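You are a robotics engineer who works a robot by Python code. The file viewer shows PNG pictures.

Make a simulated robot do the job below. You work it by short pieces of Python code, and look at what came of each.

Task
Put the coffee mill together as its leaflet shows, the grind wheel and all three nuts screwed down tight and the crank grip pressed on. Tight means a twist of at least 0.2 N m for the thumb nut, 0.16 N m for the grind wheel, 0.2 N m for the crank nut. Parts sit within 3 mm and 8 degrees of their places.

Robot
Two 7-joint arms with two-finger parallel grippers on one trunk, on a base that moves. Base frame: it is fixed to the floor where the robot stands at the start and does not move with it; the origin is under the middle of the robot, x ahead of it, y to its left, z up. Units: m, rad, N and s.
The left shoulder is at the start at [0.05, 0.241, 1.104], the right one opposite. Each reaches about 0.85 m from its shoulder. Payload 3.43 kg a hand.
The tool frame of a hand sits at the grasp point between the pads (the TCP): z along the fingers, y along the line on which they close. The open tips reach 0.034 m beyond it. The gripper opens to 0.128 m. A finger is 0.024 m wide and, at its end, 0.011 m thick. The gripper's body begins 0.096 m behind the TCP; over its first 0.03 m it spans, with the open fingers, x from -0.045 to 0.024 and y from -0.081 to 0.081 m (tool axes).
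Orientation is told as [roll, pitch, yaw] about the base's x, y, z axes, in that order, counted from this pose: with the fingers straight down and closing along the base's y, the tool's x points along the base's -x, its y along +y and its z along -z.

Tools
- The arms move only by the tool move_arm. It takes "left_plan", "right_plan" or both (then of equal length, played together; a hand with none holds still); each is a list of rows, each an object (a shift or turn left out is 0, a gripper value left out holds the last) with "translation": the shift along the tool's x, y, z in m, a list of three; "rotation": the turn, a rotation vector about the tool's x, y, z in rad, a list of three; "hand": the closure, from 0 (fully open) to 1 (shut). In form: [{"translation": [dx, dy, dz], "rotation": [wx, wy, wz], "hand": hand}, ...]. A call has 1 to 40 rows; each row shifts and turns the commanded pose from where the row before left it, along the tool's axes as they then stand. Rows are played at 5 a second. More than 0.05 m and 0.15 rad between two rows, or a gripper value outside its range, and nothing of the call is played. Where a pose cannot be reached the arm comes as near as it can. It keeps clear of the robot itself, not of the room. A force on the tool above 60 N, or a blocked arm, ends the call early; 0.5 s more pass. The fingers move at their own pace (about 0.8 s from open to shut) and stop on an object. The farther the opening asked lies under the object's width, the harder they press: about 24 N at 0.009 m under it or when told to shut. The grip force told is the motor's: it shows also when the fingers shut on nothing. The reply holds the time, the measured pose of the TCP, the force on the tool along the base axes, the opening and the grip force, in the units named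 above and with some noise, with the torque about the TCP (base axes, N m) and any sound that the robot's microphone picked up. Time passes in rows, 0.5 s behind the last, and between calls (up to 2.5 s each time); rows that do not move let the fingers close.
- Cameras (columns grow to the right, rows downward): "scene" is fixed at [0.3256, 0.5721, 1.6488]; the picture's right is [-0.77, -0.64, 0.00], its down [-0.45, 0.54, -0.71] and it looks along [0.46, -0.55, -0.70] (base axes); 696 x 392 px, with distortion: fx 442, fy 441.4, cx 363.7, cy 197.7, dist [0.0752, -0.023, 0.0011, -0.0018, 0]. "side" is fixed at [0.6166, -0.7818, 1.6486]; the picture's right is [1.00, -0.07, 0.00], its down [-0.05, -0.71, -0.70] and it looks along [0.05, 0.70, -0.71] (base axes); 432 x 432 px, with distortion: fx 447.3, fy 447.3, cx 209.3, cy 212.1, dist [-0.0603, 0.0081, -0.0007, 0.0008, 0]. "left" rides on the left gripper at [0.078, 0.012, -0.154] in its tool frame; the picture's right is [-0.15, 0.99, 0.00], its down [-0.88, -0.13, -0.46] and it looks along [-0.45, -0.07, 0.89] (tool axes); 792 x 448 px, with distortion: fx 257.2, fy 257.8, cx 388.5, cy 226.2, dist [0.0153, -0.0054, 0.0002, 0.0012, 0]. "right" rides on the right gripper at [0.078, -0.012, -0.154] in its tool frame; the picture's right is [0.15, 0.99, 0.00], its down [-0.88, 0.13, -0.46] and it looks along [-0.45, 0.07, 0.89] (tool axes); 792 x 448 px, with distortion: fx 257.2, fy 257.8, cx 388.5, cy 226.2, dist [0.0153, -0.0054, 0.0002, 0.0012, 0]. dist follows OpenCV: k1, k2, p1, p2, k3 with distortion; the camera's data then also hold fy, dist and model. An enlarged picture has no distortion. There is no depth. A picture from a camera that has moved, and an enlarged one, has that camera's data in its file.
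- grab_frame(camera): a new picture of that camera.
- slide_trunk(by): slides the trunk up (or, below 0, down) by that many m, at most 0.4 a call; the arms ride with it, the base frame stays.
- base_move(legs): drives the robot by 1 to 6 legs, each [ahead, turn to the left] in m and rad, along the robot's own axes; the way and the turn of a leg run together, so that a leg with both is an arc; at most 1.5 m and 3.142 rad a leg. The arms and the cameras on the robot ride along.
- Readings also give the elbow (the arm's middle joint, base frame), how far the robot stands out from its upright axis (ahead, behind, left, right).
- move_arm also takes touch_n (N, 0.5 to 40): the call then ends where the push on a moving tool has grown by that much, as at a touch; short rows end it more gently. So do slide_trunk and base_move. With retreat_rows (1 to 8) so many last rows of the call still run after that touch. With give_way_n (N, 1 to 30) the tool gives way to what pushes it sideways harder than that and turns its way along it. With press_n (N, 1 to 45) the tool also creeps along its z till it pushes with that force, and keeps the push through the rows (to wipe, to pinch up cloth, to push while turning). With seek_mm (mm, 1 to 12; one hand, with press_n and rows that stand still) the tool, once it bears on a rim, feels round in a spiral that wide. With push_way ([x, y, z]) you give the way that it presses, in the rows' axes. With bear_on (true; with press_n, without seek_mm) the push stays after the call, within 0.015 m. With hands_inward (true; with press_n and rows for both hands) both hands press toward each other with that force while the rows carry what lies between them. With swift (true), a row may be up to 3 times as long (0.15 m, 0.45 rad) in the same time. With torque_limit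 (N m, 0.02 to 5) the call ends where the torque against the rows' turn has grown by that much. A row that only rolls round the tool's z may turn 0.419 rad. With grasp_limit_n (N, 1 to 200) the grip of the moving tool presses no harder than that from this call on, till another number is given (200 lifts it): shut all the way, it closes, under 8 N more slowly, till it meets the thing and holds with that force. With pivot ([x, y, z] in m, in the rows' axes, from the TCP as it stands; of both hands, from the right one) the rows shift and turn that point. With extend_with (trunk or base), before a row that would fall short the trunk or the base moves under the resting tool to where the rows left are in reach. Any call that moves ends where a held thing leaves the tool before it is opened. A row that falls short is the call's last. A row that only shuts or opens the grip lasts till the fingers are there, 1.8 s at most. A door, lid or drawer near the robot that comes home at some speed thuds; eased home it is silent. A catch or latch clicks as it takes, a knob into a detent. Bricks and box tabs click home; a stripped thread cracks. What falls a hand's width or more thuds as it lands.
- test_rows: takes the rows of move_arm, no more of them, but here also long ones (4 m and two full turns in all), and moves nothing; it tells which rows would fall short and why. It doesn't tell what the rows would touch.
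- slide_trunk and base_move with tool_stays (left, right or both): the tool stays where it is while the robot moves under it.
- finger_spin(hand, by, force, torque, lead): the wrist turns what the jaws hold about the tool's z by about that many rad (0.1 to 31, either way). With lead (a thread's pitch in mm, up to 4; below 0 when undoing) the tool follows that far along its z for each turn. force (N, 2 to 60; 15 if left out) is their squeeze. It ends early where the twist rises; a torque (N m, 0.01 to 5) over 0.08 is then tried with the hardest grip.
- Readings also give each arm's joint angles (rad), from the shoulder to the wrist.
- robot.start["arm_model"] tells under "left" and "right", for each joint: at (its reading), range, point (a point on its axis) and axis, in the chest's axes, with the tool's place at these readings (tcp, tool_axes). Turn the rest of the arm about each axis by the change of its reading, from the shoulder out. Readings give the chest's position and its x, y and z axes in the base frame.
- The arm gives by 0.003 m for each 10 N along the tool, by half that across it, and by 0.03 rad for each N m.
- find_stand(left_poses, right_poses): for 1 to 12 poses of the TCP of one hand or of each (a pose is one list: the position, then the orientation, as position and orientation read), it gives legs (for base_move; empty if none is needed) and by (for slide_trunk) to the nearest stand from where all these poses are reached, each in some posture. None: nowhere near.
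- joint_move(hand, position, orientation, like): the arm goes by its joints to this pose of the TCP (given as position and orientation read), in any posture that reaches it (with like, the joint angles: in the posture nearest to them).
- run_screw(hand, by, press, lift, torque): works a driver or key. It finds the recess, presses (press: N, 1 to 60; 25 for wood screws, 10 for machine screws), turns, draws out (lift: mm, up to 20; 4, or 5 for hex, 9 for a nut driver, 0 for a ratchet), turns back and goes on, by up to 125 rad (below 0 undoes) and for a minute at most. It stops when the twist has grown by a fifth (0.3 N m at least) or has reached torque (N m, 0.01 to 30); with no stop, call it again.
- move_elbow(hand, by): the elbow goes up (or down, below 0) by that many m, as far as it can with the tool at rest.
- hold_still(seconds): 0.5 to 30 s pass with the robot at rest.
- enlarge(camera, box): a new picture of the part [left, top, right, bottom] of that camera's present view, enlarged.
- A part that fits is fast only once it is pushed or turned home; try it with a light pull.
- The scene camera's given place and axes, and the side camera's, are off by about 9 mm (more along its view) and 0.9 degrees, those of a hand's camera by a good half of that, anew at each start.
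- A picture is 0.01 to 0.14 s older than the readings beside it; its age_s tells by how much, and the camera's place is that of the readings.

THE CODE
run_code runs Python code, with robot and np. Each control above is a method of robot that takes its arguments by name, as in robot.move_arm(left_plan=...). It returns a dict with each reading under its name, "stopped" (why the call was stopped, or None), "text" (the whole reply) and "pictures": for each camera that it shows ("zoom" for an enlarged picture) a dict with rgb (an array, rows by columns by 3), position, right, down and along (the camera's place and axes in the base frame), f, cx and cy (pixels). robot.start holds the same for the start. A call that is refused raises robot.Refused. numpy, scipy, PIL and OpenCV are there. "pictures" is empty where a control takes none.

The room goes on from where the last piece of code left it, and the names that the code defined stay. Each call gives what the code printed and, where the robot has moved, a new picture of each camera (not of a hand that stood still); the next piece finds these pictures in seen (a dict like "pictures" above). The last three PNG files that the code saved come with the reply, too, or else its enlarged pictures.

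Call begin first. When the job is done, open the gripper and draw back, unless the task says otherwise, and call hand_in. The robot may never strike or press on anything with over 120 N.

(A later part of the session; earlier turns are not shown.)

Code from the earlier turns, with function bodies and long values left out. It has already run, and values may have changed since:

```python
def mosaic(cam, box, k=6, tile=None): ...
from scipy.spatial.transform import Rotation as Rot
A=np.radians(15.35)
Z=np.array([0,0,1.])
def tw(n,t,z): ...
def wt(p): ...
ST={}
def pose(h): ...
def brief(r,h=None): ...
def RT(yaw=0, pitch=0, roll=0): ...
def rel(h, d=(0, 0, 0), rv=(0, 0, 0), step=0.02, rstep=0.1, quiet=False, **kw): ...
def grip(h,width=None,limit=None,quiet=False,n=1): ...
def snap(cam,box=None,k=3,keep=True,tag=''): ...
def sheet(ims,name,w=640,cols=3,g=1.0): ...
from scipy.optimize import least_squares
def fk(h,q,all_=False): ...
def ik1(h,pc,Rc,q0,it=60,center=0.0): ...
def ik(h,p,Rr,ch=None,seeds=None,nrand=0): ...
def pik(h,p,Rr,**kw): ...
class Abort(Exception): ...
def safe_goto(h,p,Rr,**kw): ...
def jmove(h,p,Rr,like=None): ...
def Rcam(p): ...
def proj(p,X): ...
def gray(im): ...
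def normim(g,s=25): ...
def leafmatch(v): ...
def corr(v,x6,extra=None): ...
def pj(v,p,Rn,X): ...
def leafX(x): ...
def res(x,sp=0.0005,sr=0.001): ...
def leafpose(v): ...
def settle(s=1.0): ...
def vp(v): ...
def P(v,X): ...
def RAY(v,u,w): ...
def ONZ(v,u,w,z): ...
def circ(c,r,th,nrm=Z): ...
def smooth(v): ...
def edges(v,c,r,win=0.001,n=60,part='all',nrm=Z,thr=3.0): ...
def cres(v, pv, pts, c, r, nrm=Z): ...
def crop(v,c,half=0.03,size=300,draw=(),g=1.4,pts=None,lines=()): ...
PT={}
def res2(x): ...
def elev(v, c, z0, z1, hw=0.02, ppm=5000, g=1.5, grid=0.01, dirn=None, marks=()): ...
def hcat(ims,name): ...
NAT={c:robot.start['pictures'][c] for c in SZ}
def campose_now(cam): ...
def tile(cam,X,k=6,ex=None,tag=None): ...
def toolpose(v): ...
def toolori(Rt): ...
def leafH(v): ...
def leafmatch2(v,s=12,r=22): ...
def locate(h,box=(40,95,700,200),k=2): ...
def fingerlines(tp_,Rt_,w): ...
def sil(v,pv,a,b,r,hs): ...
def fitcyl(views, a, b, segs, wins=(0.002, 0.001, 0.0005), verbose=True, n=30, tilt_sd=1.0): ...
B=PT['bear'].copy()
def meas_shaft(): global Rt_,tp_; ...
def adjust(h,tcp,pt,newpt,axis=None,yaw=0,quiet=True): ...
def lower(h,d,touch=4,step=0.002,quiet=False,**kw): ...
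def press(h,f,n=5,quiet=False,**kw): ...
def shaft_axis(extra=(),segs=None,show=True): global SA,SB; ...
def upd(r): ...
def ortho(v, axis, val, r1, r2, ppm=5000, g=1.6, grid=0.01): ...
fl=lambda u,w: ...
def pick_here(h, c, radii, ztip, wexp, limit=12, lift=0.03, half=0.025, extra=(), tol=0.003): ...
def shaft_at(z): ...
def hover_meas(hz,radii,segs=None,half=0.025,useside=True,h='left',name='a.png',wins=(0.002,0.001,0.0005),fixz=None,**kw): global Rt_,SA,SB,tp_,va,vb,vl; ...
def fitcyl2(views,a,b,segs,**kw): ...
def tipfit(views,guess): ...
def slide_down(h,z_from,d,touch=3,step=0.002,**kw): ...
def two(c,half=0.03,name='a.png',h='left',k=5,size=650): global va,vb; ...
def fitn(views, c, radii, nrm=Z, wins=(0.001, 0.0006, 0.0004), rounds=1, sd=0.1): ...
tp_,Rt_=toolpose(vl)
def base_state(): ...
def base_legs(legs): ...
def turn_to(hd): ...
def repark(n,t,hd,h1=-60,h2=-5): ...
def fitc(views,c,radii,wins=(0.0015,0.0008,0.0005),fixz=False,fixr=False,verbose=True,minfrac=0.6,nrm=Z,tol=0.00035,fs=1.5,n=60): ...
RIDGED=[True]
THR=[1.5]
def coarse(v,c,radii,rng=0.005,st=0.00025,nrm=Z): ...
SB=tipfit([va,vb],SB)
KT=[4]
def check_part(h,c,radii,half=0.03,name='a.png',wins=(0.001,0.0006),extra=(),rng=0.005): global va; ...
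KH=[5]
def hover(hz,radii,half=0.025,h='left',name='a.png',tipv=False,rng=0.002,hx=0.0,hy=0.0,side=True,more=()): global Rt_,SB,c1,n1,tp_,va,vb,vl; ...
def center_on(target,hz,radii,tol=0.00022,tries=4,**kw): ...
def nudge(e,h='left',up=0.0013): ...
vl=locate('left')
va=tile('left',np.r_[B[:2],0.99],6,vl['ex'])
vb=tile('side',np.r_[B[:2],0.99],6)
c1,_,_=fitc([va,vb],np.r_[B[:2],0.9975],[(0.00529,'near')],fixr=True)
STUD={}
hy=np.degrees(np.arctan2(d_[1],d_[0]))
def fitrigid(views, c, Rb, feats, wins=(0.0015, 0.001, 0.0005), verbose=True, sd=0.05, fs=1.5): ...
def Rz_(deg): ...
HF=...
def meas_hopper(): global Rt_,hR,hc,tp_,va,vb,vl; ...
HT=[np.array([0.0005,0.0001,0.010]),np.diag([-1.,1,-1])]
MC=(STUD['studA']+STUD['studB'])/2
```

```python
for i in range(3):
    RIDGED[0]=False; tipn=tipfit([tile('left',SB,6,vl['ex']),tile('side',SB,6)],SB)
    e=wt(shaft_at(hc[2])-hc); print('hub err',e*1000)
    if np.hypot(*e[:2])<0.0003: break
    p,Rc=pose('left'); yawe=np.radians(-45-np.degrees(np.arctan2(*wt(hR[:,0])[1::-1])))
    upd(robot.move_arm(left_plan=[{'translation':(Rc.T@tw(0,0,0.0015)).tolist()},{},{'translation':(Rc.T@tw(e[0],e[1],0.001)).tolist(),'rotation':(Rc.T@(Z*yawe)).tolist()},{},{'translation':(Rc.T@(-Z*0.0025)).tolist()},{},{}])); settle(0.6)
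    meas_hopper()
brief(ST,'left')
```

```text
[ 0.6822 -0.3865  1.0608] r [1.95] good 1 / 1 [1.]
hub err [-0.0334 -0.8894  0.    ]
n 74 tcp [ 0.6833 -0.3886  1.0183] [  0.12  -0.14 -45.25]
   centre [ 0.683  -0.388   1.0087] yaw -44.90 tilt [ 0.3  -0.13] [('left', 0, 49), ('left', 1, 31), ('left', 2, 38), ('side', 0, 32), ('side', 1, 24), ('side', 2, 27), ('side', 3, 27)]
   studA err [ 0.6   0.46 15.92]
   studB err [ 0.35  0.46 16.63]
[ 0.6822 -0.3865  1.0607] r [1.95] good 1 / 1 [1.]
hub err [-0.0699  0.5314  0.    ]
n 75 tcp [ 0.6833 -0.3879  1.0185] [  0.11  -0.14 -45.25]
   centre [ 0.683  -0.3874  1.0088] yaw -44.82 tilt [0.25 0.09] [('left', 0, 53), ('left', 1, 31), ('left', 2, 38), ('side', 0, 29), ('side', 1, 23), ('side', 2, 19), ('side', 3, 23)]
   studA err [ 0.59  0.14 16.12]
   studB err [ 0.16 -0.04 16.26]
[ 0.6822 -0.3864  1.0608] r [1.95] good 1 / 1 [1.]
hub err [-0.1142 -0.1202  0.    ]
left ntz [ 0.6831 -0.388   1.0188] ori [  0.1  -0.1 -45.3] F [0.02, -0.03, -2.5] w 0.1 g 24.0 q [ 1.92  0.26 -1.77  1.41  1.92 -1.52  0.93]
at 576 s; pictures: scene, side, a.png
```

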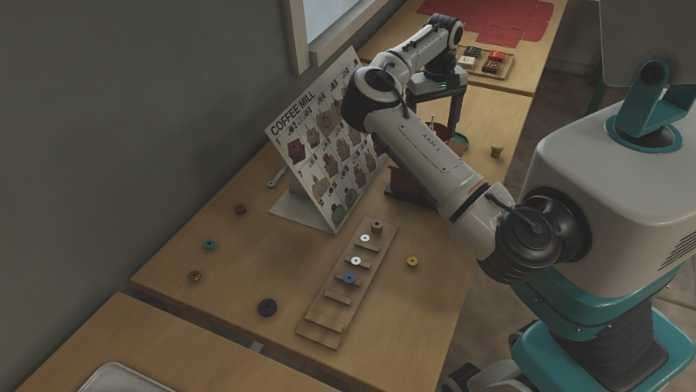

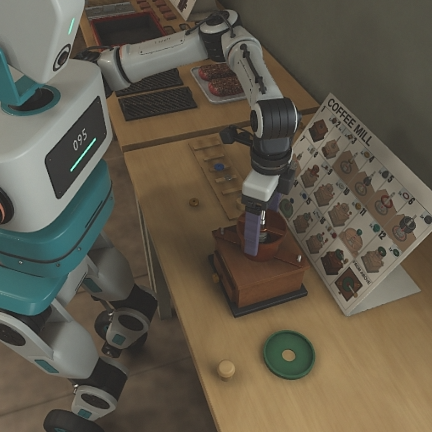

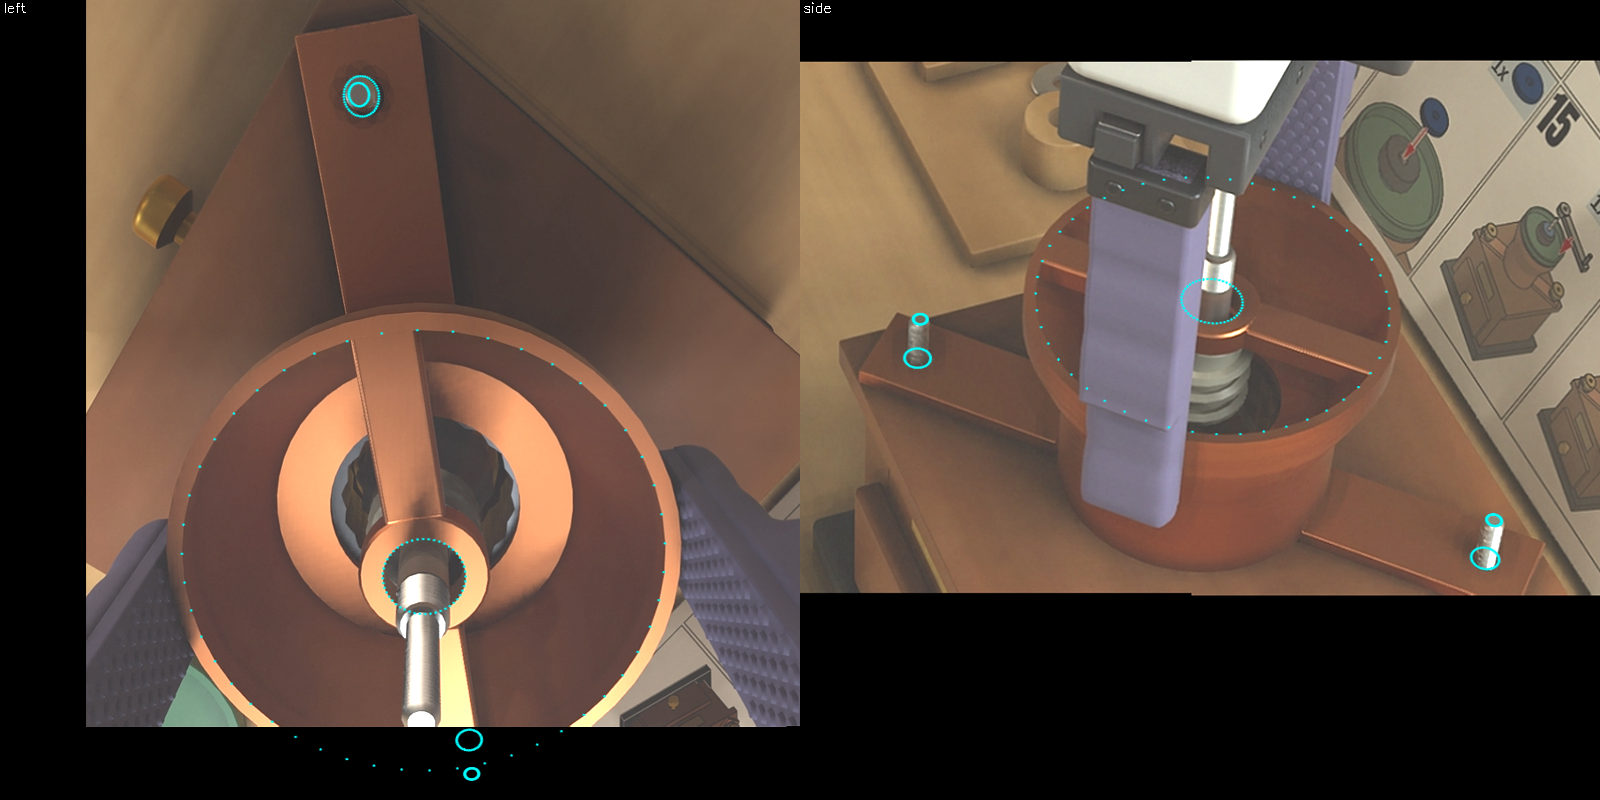

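```python
press('left',4,n=4,quiet=True)
grip('left',0.128,n=3,quiet=True); rel('left',(0,0,0.085),step=0.015,quiet=True); settle(0.8)
vl=locate('left'); va=tile('left',np.r_[B[:2],1.02],4,vl['ex']); vb=tile('side',np.r_[B[:2],1.02],6)
hubc,_,_=fitc([va,vb],np.r_[B[:2],1.0088],[(0.00812,'near'),(0.04695,'near')],fixr=True); SB=tipfit([va,vb],SB)
sheet([crop(u,hubc,0.06,600,g=1.6) for u in (va,vb)],'b.png',w=600)
for nm,p,Rr in [('A',np.r_[STUD['studA'][:2],0.98],RT(-88)),('B',np.r_[STUD['studB'][:2],1.06],RT(-100)),('w1',np.r_[PT['w1'][:2],0.88],RT(-90)),('nut1',np.r_[PT['nut1'][:2],0.88],RT(-45))]:
    print(nm);pik('left',p,Rr)
KT[0]=5; c=PT['w2']; WA=[(0.00342,'all'),(0.0105,'far')]
safe_goto('left',np.r_[c[:2],0.912],RT(0),via=[(tw(0.70,-0.22,1.11),RT(-30)),(np.r_[c[:2],1.0],RT(0))],hand=1-0.032/0.128); settle(0.8)
hz=pick_here('left',c,WA,0.8556,0.0215,limit=10,half=0.025,lift=0.04,extra=['side']); print(hz)
```

```text
[ 0.6833 -0.3875  1.0086] r [ 8.12 46.95] good 4 / 4 [1.   0.88 0.91 0.91]
[ 0.6831 -0.3876  1.0588] r [1.95] good 2 / 2 [1.   0.78]
A
  m0.53 [ 1.85  0.4  -1.72  1.83  1.81 -1.47  0.46] elbow [ 0.73 -0.05  1.24] wrist [ 0.62 -0.33  1.22]
B
  m0.32 [ 1.89 -0.01 -1.73  0.77  1.91 -1.68 -0.36] elbow [ 0.67 -0.16  1.26] wrist [ 0.74 -0.45  1.3 ]
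w1
  m0.48 [ 1.49  1.1  -1.64  2.03  1.48 -1.47 -0.02] elbow [0.72 0.16 1.15] wrist [ 0.75 -0.14  1.12]
nut1
  m0.05 [ 1.5   1.11 -1.7   2.46  1.4  -1.47  1.18] elbow [0.72 0.16 1.15] wrist [ 0.62 -0.12  1.12]
left ntz [ 0.7365 -0.0668  0.9129] ori [0.2 0.1 0. ] F [-0.1, 0.0, -0.6] w 0.0322 g 0.0 q [ 1.97  1.34 -2.04  2.2   1.59 -1.45  1.44]
  >> left joints allow a turn about the tool's z of: [4.363, -1.571]
[ 0.7357 -0.0674  0.8589] r [ 3.42 10.5 ] good 2 / 2 [1.   0.73]
   part in tool (mm) [ 0.89  0.41 53.46]
[ 0.7371 -0.0657  0.8589] r [ 3.42 10.5 ] good 2 / 2 [1.   0.61]
   part in tool (mm) [-0.77 -0.   30.14]
left ntz [ 0.7365 -0.0652  0.8893] ori [0.2 0.1 0. ] F [0.02, 0.05, 0.14] w 0.0213 g 8.7 q [ 1.91  1.34 -2.07  2.19  1.53 -1.39  1.44]
  >> left joints allow a turn about the tool's z of: [4.363, -1.571]
left ntz [ 0.7363 -0.0663  0.9296] ori [0.2 0.1 0. ] F [-0.59, -0.2, -0.12] w 0.0213 g 9.0 q [ 1.98  1.35 -1.99  2.2   1.62 -1.5   1.43]
[ 0.7374 -0.0646  0.8995] r [ 3.42 10.5 ] good 2 / 2 [0.75 0.85]
   part in tool (mm) [ 0.23  0.12 29.86]
0.030135247197955132
at 596 s; pictures: scene, left, side, b.png, a.png
```

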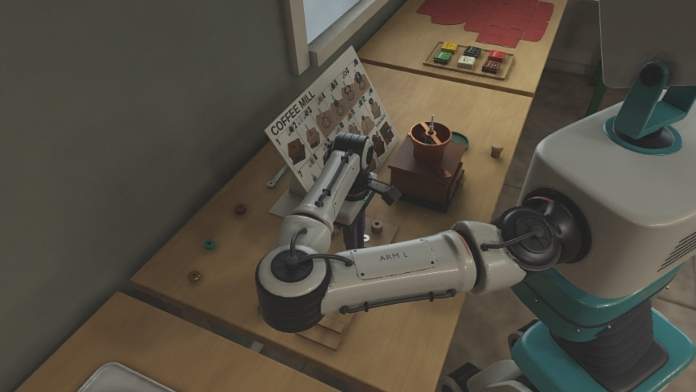

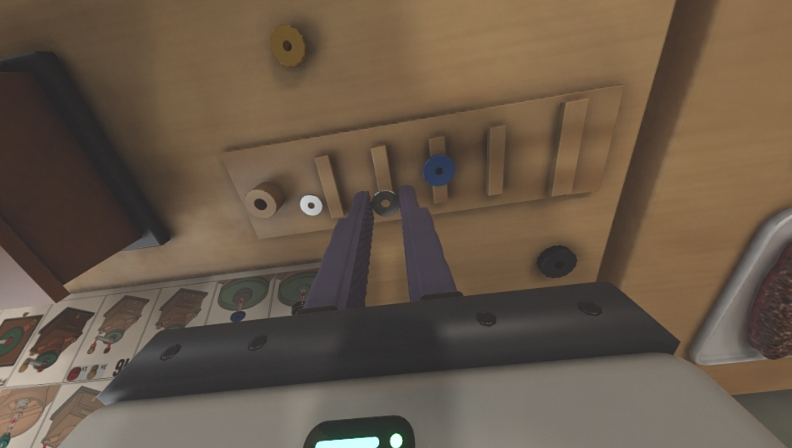

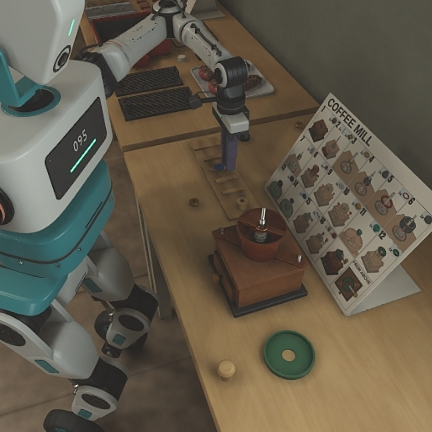

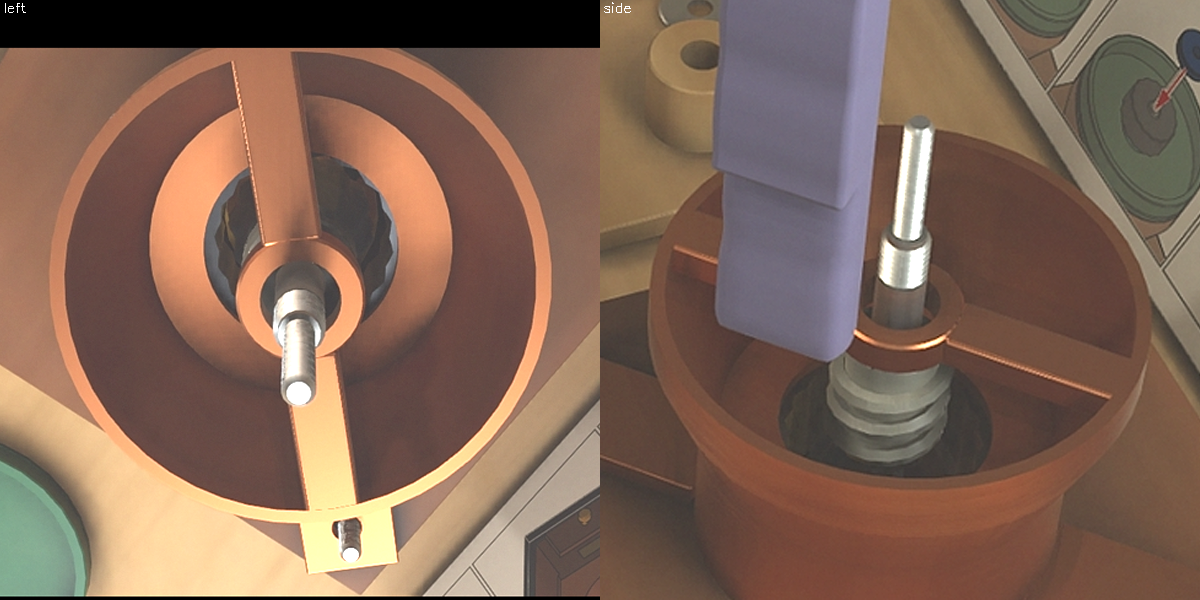

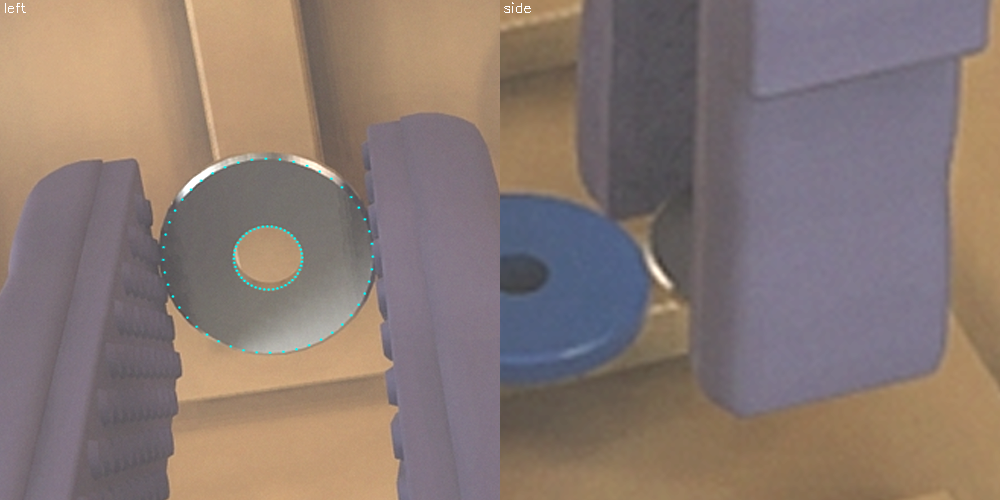

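```python
sB=STUD['studB']
safe_goto('left',np.r_[sB[:2],1.0],RT(-100),via=[(tw(0.76,-0.15,1.06),RT(-50)),(tw(0.765,-0.33,1.06),RT(-100)),(np.r_[sB[:2],1.055],RT(-100))],step=0.025); settle(1.0)
KH[0]=6
okc=center_on(sB,0.030,WA,half=0.02,more=[(sB,0.002)],tol=0.0002)
```

```text
left ntz [ 0.7447 -0.4467  0.998 ] ori [ -0.1  -0.1 -99.9] F [0.0, 0.6, 0.2] w 0.0213 g 8.9 q [ 1.78  0.04 -1.73  0.88  1.83 -1.59 -0.31]
  >> left joints allow a turn about the tool's z of: [2.618, -3.316]
n 59 tcp [ 0.7441 -0.4474  0.9993] [ -0.04  -0.01 -99.86]
[ 0.7443 -0.4474  0.9693] r [ 3.42 10.5 ] good 2 / 2 [1.   0.85]
   in tool, z assumed [ 0.09  0.14 30.  ]
[ 0.7442 -0.4474  0.9691] r [ 3.42 10.5 ] good 2 / 4 [0.98 0.85 0.47 0.15]
   in tool, two views [ 0.02  0.09 30.19]
err [-1.08  0.11 -7.25]
n 59 tcp [ 0.7431 -0.447   0.9995] [ -0.03  -0.01 -99.87]
[ 0.7432 -0.4469  0.9695] r [ 3.42 10.5 ] good 2 / 2 [1.   0.88]
   in tool, z assumed [ 0.09  0.14 30.  ]
[ 0.7433 -0.4465  0.9705] r [ 3.42 10.5 ] good 3 / 4 [0.98 0.88 0.92 0.36]
   in tool, two views [ 0.55  0.17 28.98]
err [-0.17 -0.82 -8.66]
n 59 tcp [ 0.743 -0.448  0.999] [ -0.03  -0.01 -99.87]
[ 0.7431 -0.448   0.969 ] r [ 3.42 10.5 ] good 2 / 2 [1.   0.88]
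   in tool, z assumed [ 0.09  0.15 30.  ]
[ 0.7432 -0.4475  0.97  ] r [ 3.42 10.5 ] good 3 / 4 [1.   0.88 1.   0.42]
   in tool, two views [ 0.55  0.19 29.  ]
err [-0.11  0.24 -8.14]
n 59 tcp [ 0.7431 -0.4479  0.999 ] [ -0.03  -0.   -99.87]
[ 0.7432 -0.4478  0.969 ] r [ 3.42 10.5 ] good 2 / 2 [1.   0.88]
   in tool, z assumed [ 0.09  0.15 30.  ]
[ 0.7434 -0.4474  0.97  ] r [ 3.42 10.5 ] good 3 / 4 [1.   0.88 0.95 0.39]
   in tool, two views [ 0.54  0.19 29.  ]
err [-0.23  0.1  -8.08]
at 611 s; pictures: scene, left, side, a.png
```

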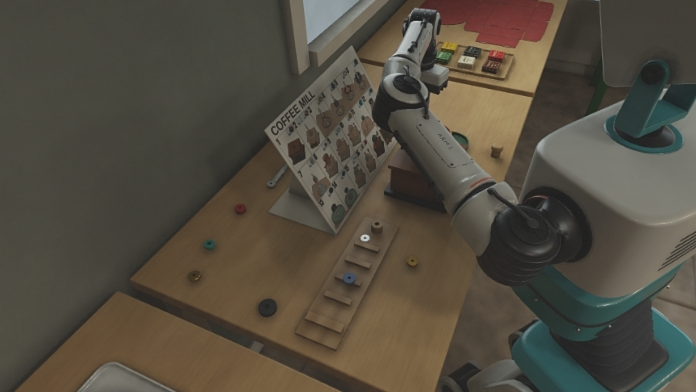

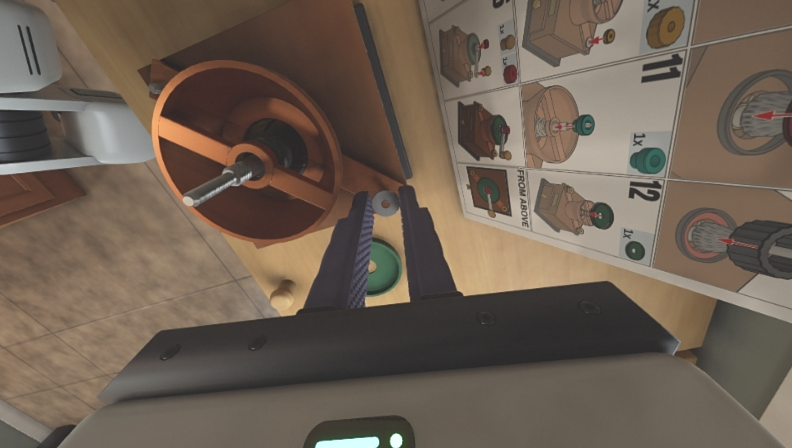

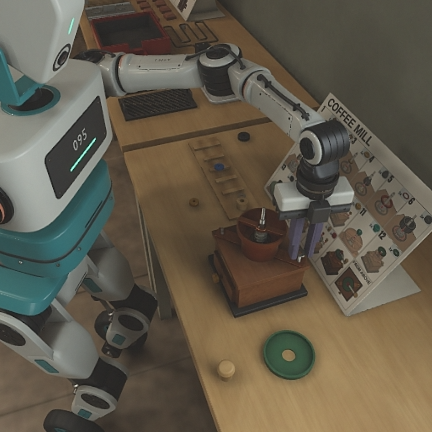

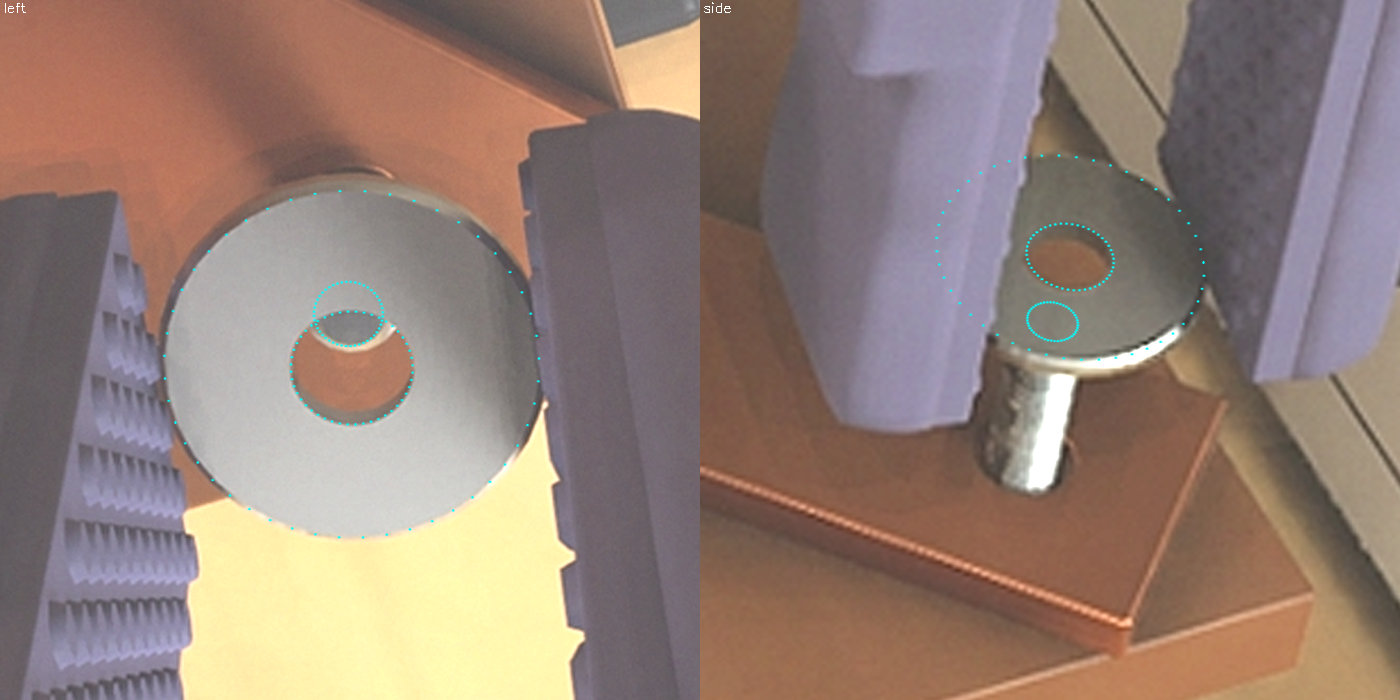

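```python
r=lower('left',0.024,touch=2,step=0.001); settle(0.5)
z_=pose('left')[0][2]
if z_<0.981:
    rel('left',(0,0,0.0008),quiet=True); grip('left',0.027,n=3,quiet=True); rel('left',(0,0,0.03),step=0.01,quiet=True); settle(0.6)
two(np.r_[sB[:2],0.95],half=0.02,k=6)
```

```text
left ntz [ 0.7416 -0.4473  0.9919] ori [ -0.1  -0.1 -99.9] F [-0.2, 0.1, 0.3] w 0.0213 g 9.2 q [ 1.76  0.04 -1.72  0.9   1.81 -1.59 -0.3 ]
STOPPED: stopped in row 10 (left hand): the force on the tool changed by as much as was asked; the commanded pose now lies on the row's line, as far along as the tool got
  >> left joints allow a turn about the tool's z of: [2.618, -3.316] | stopped in row 10 (left hand): the force on the tool changed by as much as was asked; the commanded pose now lies on the row's line, as far along as the tool got
   went down 7.5 of 24.0 mm
at 614 s; pictures: scene, left, side, a.png
```

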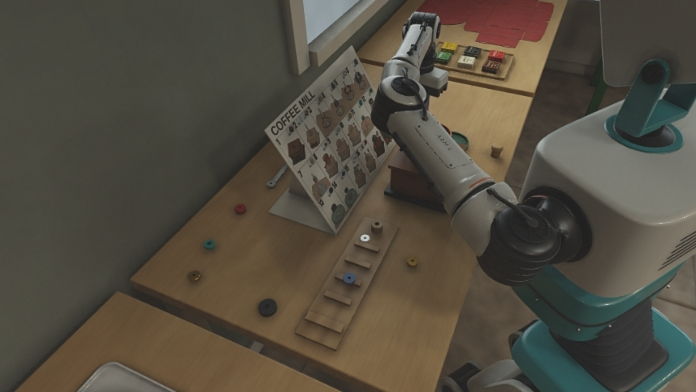

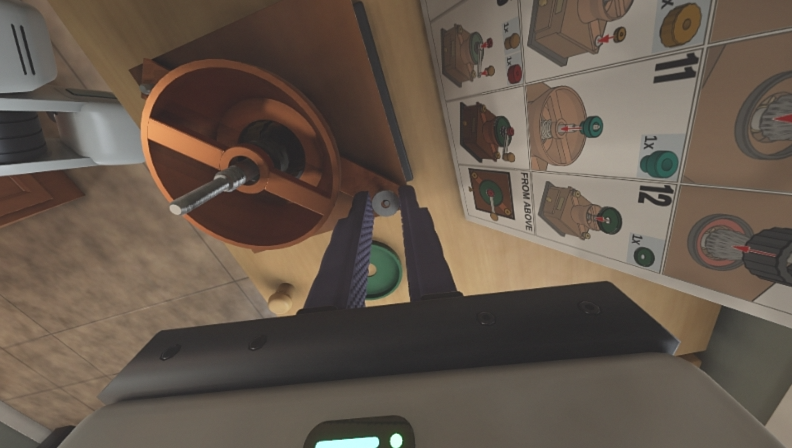

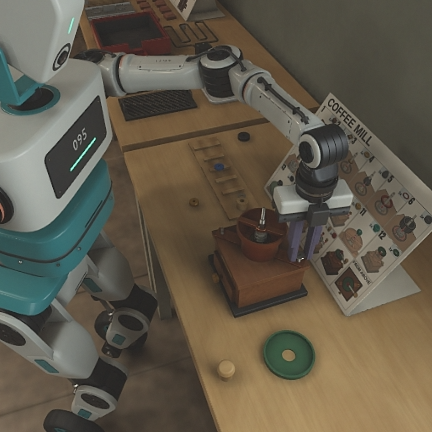

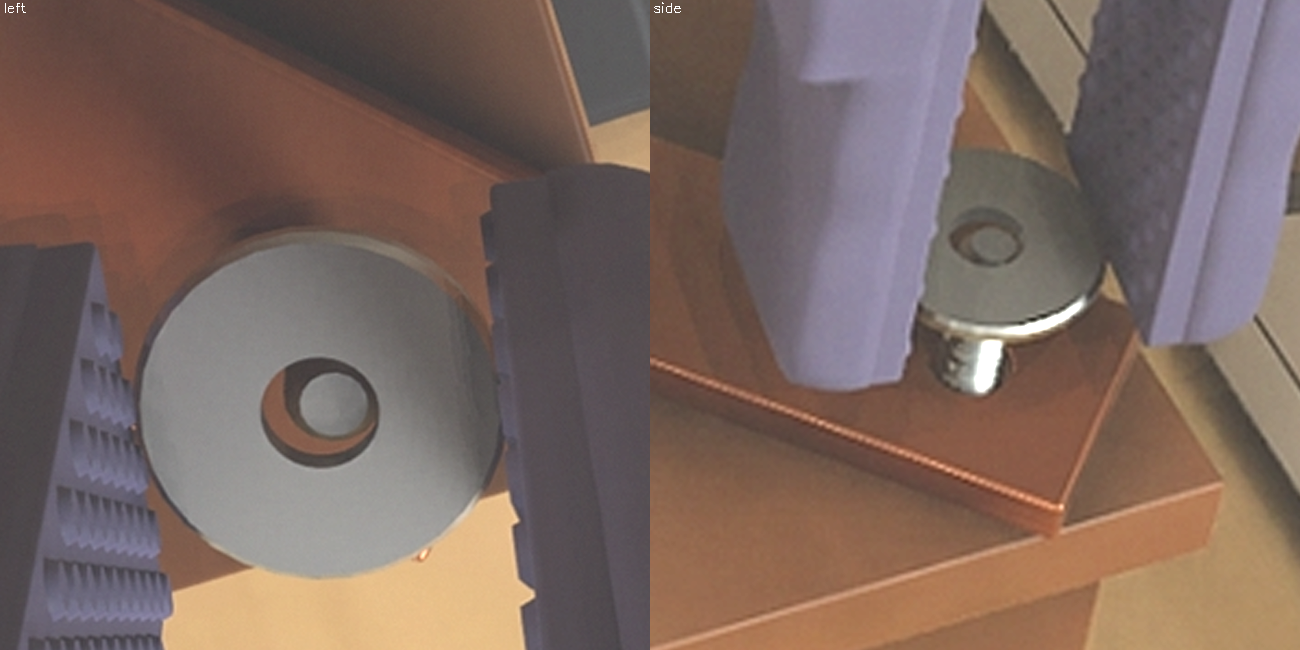

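```python
def insert(target,hz,radii,z_done,dist,touch=2,tries=5,step=0.001,tol=0.00025,**kw):
    # z_done: tcp height under which the part counts as entered
    for i in range(tries):
        hover(hz,radii,**kw); tg=target(c1[2]) if callable(target) else target; e=wt(tg-c1); print('err',np.round(e*1000,2))
        if np.hypot(*e[:2])>0.004: raise Abort('far off')
        if np.hypot(*e[:2])>tol:
            p,Rc=pose('left')
            upd(robot.move_arm(left_plan=[{'translation':(Rc.T@tw(0,0,0.0012)).tolist()},{},{'translation':(Rc.T@tw(e[0],e[1],0.0008)).tolist()},{},{'translation':(Rc.T@(-Z*0.0012)).tolist()},{},{}])); settle(0.5)
        r=lower('left',pose('left')[0][2]-z_done+dist,touch=touch,step=step,quiet=True); settle(0.6)
        if pose('left')[0][2]<z_done: return True
    return False
ok=insert(sB,0.029,WA,0.985,0.010,half=0.02,more=[(sB,0.002)]); brief(ST,'left')
if ok and pose('left')[0][2]<0.981:
    rel('left',(0,0,0.0008),quiet=True); grip('left',0.027,n=3,quiet=True); rel('left',(0,0,0.03),step=0.01,quiet=True); settle(0.6)
two(np.r_[sB[:2],0.95],half=0.02,k=6,name='b.png')
```

```text
n 57 tcp [ 0.7422 -0.4477  0.992 ] [ -0.03  -0.   -99.86]
[ 0.7425 -0.4472  0.963 ] r [ 3.42 10.5 ] good 2 / 2 [1.   0.88]
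   in tool, z assumed [ 0.53  0.21 29.  ]
[ 0.7425 -0.4472  0.9629] r [ 3.42 10.5 ] good 3 / 4 [1.   0.88 0.85 0.36]
   in tool, two views [ 0.52  0.18 29.06]
err [ 0.64 -0.06 -1.06]
   went down 14.1 of 17.7 mm
left ntz [ 0.7426 -0.4467  0.9786] ori [ -0.1  -0.1 -99.9] F [-0.11, -0.1, 0.2] w 0.0213 g 8.9 q [ 1.74  0.05 -1.72  0.9   1.79 -1.57 -0.29]
at 624 s; pictures: scene, left, side, a.png, b.png
```

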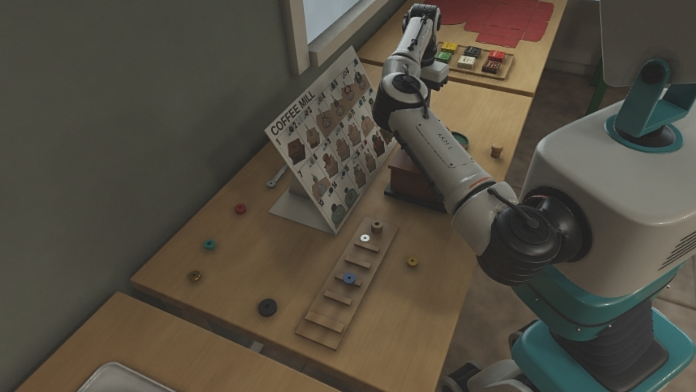

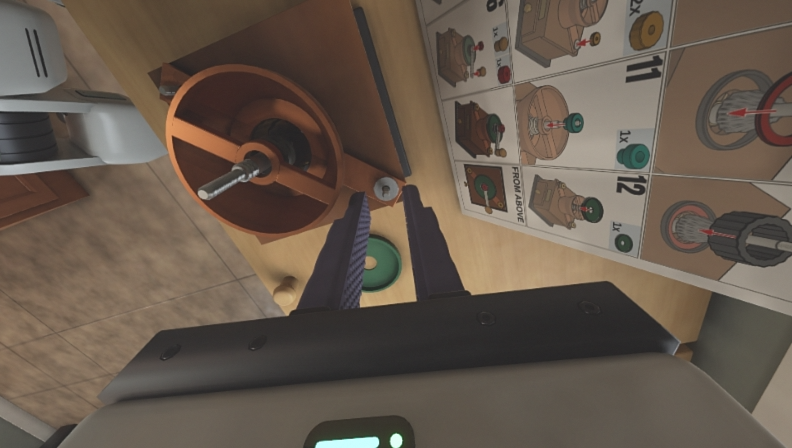

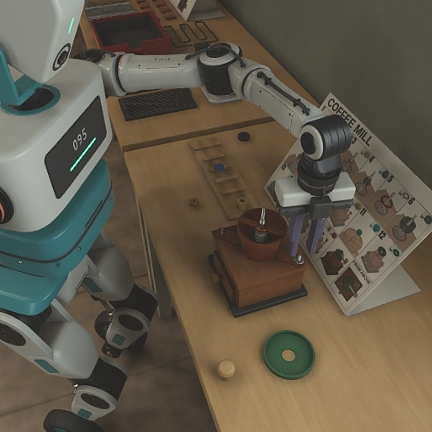

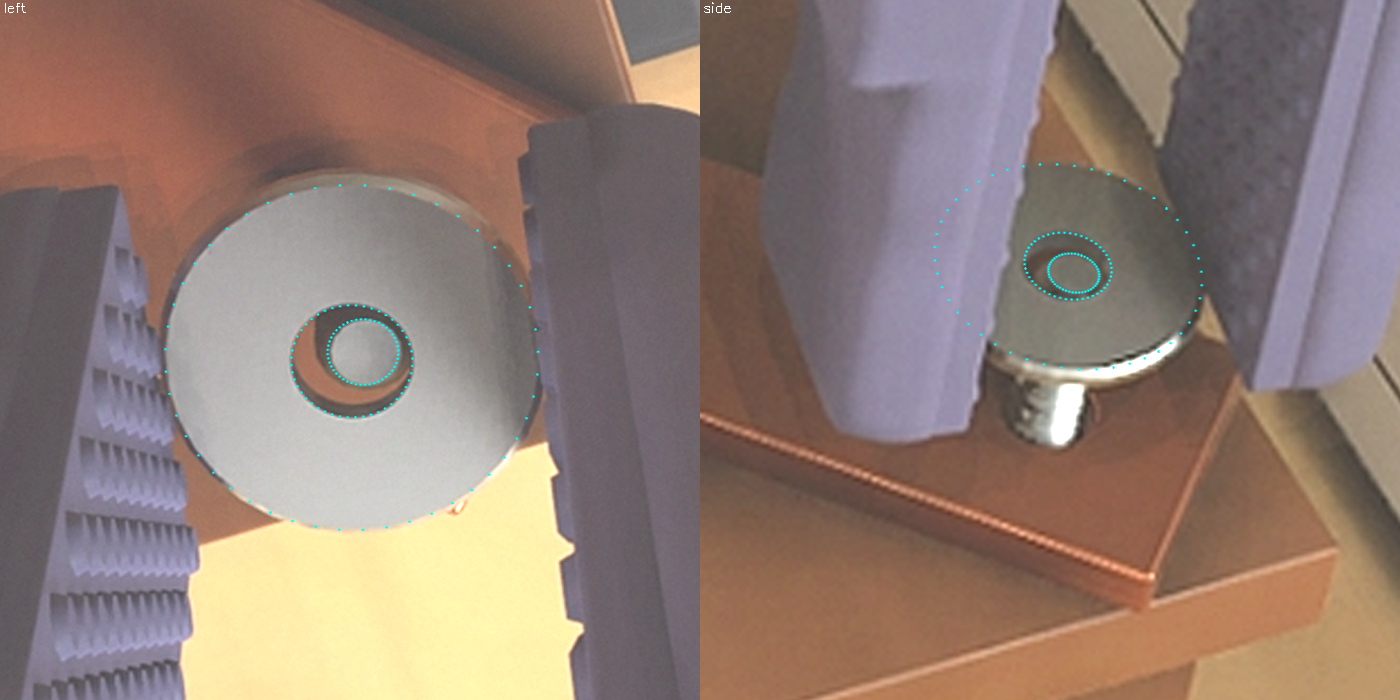

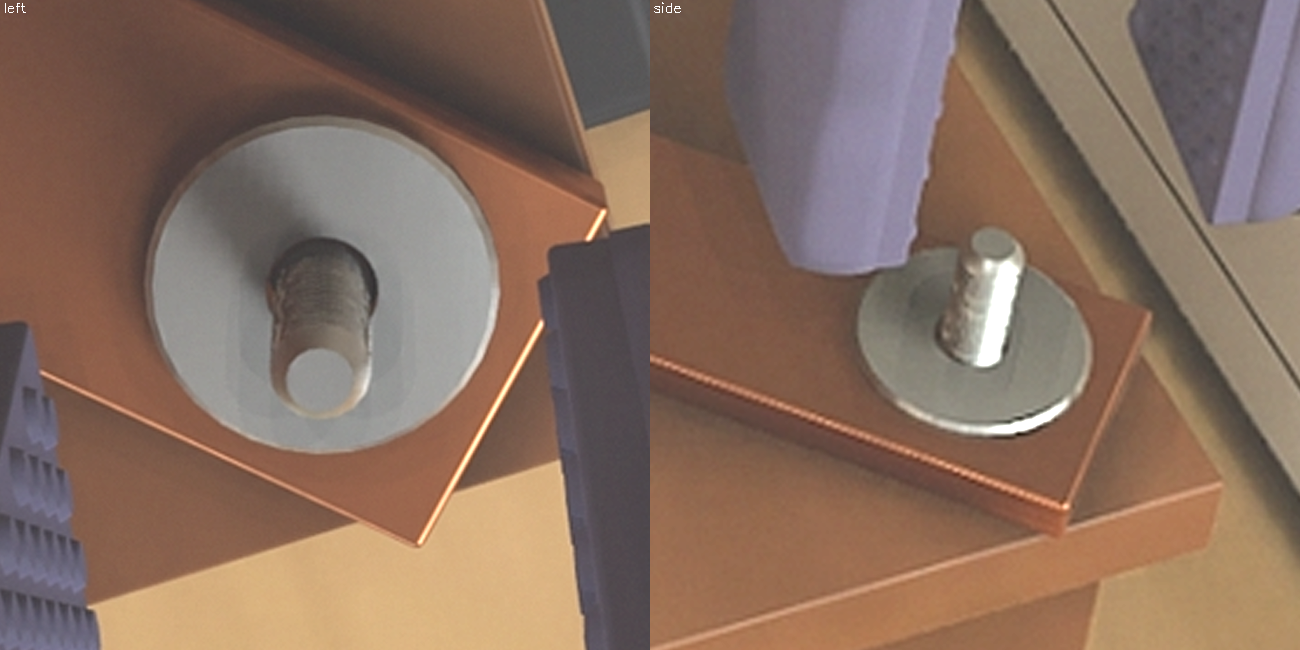

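```python
c=PT['w1']
rel('left',(0,0,0.045),quiet=True)
safe_goto('left',np.r_[c[:2],0.912],RT(-90),via=[(tw(0.768,-0.33,1.06),RT(-100)),(np.r_[c[:2],1.03],RT(-90))],hand=1-0.032/0.128); settle(0.8)
ok,dw,d=check_part('left',c,WA); assert ok
nudge(wt(dw))
lower('left',0.024,touch=2,step=0.003,quiet=True); settle(0.5)
ok,dw,d=check_part('left',c,WA); assert ok and np.hypot(*d[:2])<0.003
nudge(wt(dw))
lower('left',0.010,touch=1.5,step=0.0007); settle(0.6); print(ST['left_mean force'])
ok,dw,d=check_part('left',c,WA,extra=['side'])
```

```text
left ntz [ 0.7457 -0.1402  0.9114] ori [  0.1   0.1 -89.9] F [-0.6, -0.2, -0.3] w 0.0315 g 0.0 q [ 1.76  1.1  -1.84  2.05  1.6  -1.44 -0.02]
  >> left joints allow a turn about the tool's z of: [2.967, -2.967]
[ 0.7487 -0.1409  0.8509] r [ 3.42 10.5 ] good 2 / 2 [1.   0.97]
   part in tool (mm) [-1.88  2.19 61.49]
   went down 24.8 of 24.0 mm
[ 0.7486 -0.1399  0.8509] r [ 3.42 10.5 ] good 2 / 2 [1.   0.97]
   part in tool (mm) [ 0.42 -0.29 36.42]
left ntz [ 0.7487 -0.1409  0.8826] ori [  0.1   0.1 -89.9] F [0.1, -0.7, -0.9] w 0.0315 g 0.0 q [ 1.69  1.08 -1.86  2.04  1.54 -1.38 -0.02]
STOPPED: stopped in row 11 (left hand): the force on the tool changed by as much as was asked; the commanded pose now lies on the row's line, as far along as the tool got
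  >> left joints allow a turn about the tool's z of: [2.967, -2.967] | stopped in row 11 (left hand): the force on the tool changed by as much as was asked; the commanded pose now lies on the row's line, as far along as the tool got
   went down 6.2 of 10.0 mm
[0.02, -0.01, -0.09]
[ 0.7494 -0.1405  0.8509] r [ 3.42 10.5 ] good 2 / 2 [1.   0.97]
   part in tool (mm) [-0.68  0.   31.52]
at 640 s; pictures: scene, left, side, a.png
```

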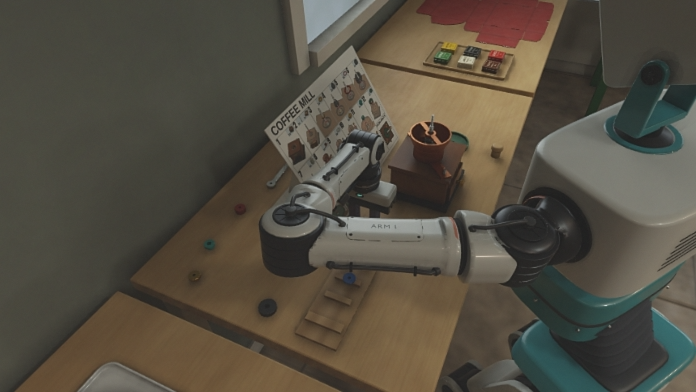

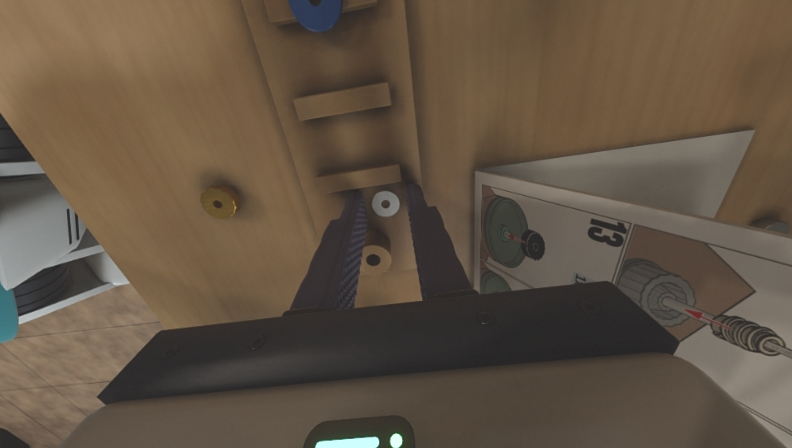

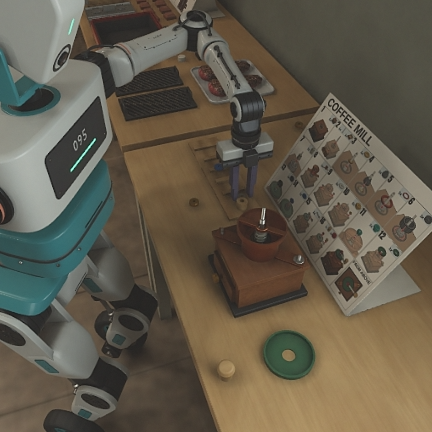

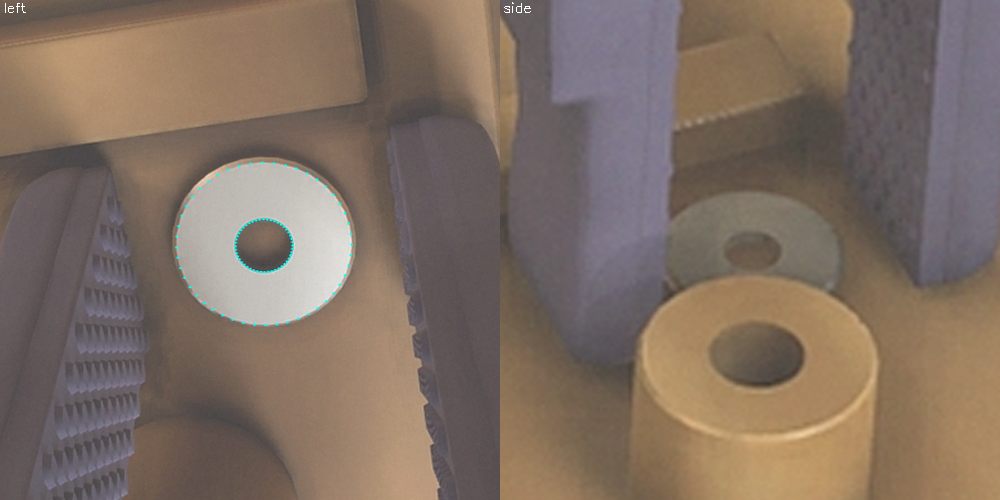

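```python
r=upd(robot.move_arm(left_plan=[{},{},{},{},{'hand':1.0},{},{},{}],press_n=1.5,grasp_limit_n=9)); brief(r,'left')
rel('left',(0,0,0.012),step=0.002,quiet=True); settle(0.6); brief(ST,'left')
tp_,Rt_=pose('left')
ok,dw,d=check_part('left',tp_+Rt_@[0,0,0.0312],WA,extra=['side'])
```

```text
left ntz [ 0.7486 -0.141   0.8826] ori [  0.1  -0.1 -89.9] F [0.09, 0.22, 1.21] w 0.0216 g 7.0 q [ 1.69  1.09 -1.86  2.04  1.54 -1.38 -0.02]
  >> left joints allow a turn about the tool's z of: [2.967, -2.967]
left ntz [ 0.7478 -0.1409  0.8937] ori [  0.1  -0.1 -89.9] F [0.01, -0.27, 0.11] w 0.0216 g 7.0 q [ 1.71  1.09 -1.84  2.04  1.56 -1.41 -0.02]
[ 0.7487 -0.1406  0.8625] r [ 3.42 10.5 ] good 2 / 2 [1.   0.94]
   part in tool (mm) [-0.63  0.13 31.58]
at 647 s; pictures: scene, left, side, a.png
```

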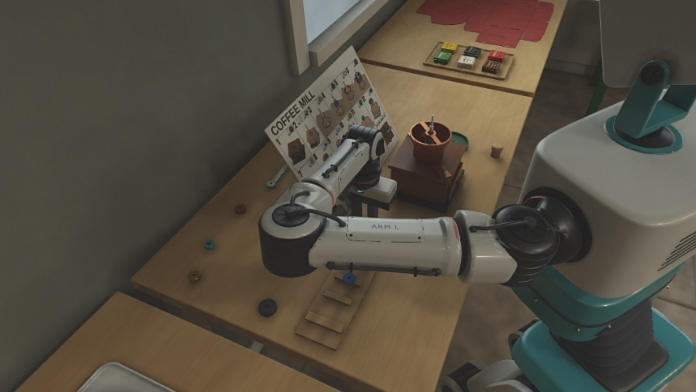

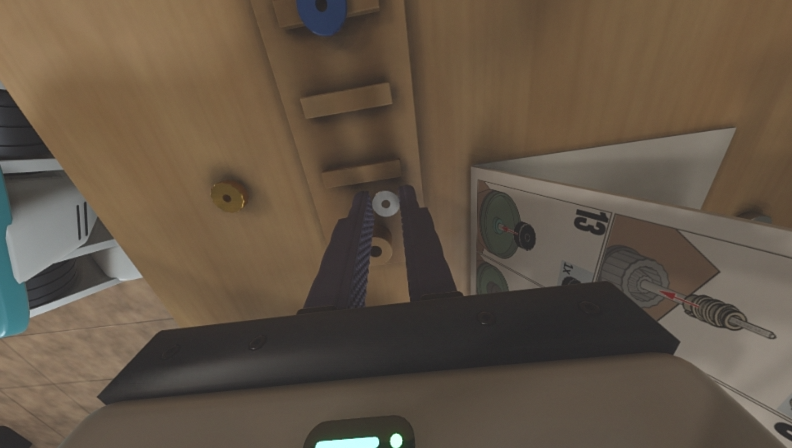

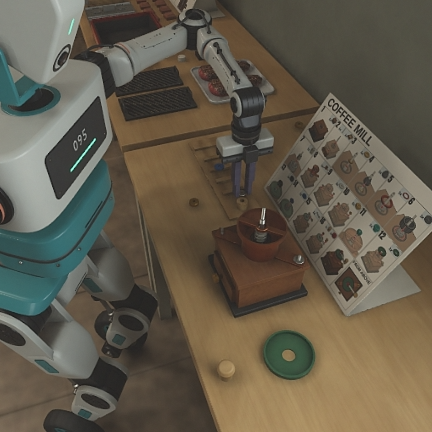

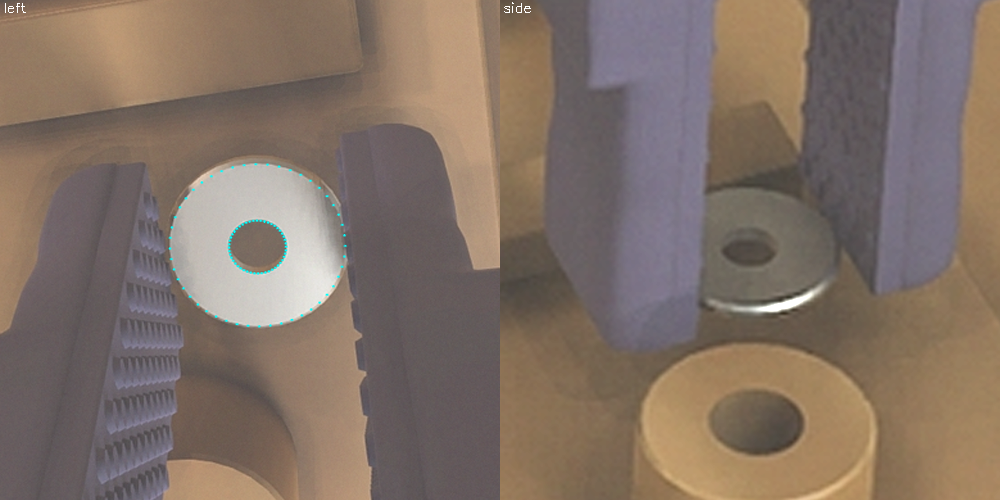

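```python
sA=STUD['studA']
rel('left',(0,0,0.05),step=0.01,quiet=True)
safe_goto('left',np.r_[sA[:2],0.998],RT(-90),via=[(tw(0.70,-0.17,1.02),RT(-90)),(tw(0.615,-0.27,1.03),RT(-90)),(np.r_[sA[:2],1.02],RT(-90))],step=0.02); settle(1.0)
hover(0.0312,WA,half=0.02,more=[(sA,0.002)]); e=wt(sA-c1); print(e*1000); nudge(e)
ok=insert(sA,0.0312,WA,0.985,0.010,half=0.02,more=[(sA,0.002)]); brief(ST,'left')
if ok and pose('left')[0][2]<0.981:
    grip('left',0.027,n=3,quiet=True); rel('left',(0,0,0.03),step=0.01,quiet=True); settle(0.6)
two(np.r_[sA[:2],0.95],half=0.02,k=6,name='b.png')
```

```text
left ntz [ 0.6225 -0.3246  0.9986] ori [ -0.3   0.1 -89.6] F [0.5, -0.4, 0.2] w 0.0199 g 7.7 q [ 1.88  0.42 -1.69  1.82  1.85 -1.51  0.42]
  >> left joints allow a turn about the tool's z of: [3.316, -3.142]
!! off by [-0.0007  0.0029  0.0006]
n 70 tcp [ 0.6241 -0.3252  0.9981] [ -0.31   0.03 -89.74]
[ 0.6242 -0.3251  0.9669] r [ 3.42 10.5 ] good 2 / 2 [0.92 1.  ]
   in tool, z assumed [ 0.06  0.26 31.2 ]
[ 0.6241 -0.3253  0.9664] r [ 3.42 10.5 ] good 3 / 4 [0.92 0.94 0.72 0.55]
   in tool, two views [-0.15  0.17 31.72]
[-0.8908 -2.2039 -4.3284]
n 67 tcp [ 0.623  -0.3279  0.998 ] [ -0.33   0.03 -89.75]
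[ 0.6231 -0.3278  0.9668] r [ 3.42 10.5 ] good 2 / 2 [0.9 1. ]
   in tool, z assumed [ 0.09  0.24 31.2 ]
[ 0.623  -0.328   0.9662] r [ 3.42 10.5 ] good 2 / 4 [0.92 0.88 0.58 0.52]
   in tool, two views [-0.12  0.15 31.77]
err [ 0.18  0.47 -4.13]
   went down 20.2 of 23.7 mm
left ntz [ 0.6237 -0.3293  0.9785] ori [ -0.3   0.1 -89.6] F [0.0, 0.25, 0.26] w 0.0199 g 7.4 q [ 1.84  0.41 -1.71  1.83  1.81 -1.48  0.43]
at 669 s; pictures: scene, left, side, a.png, b.png
```

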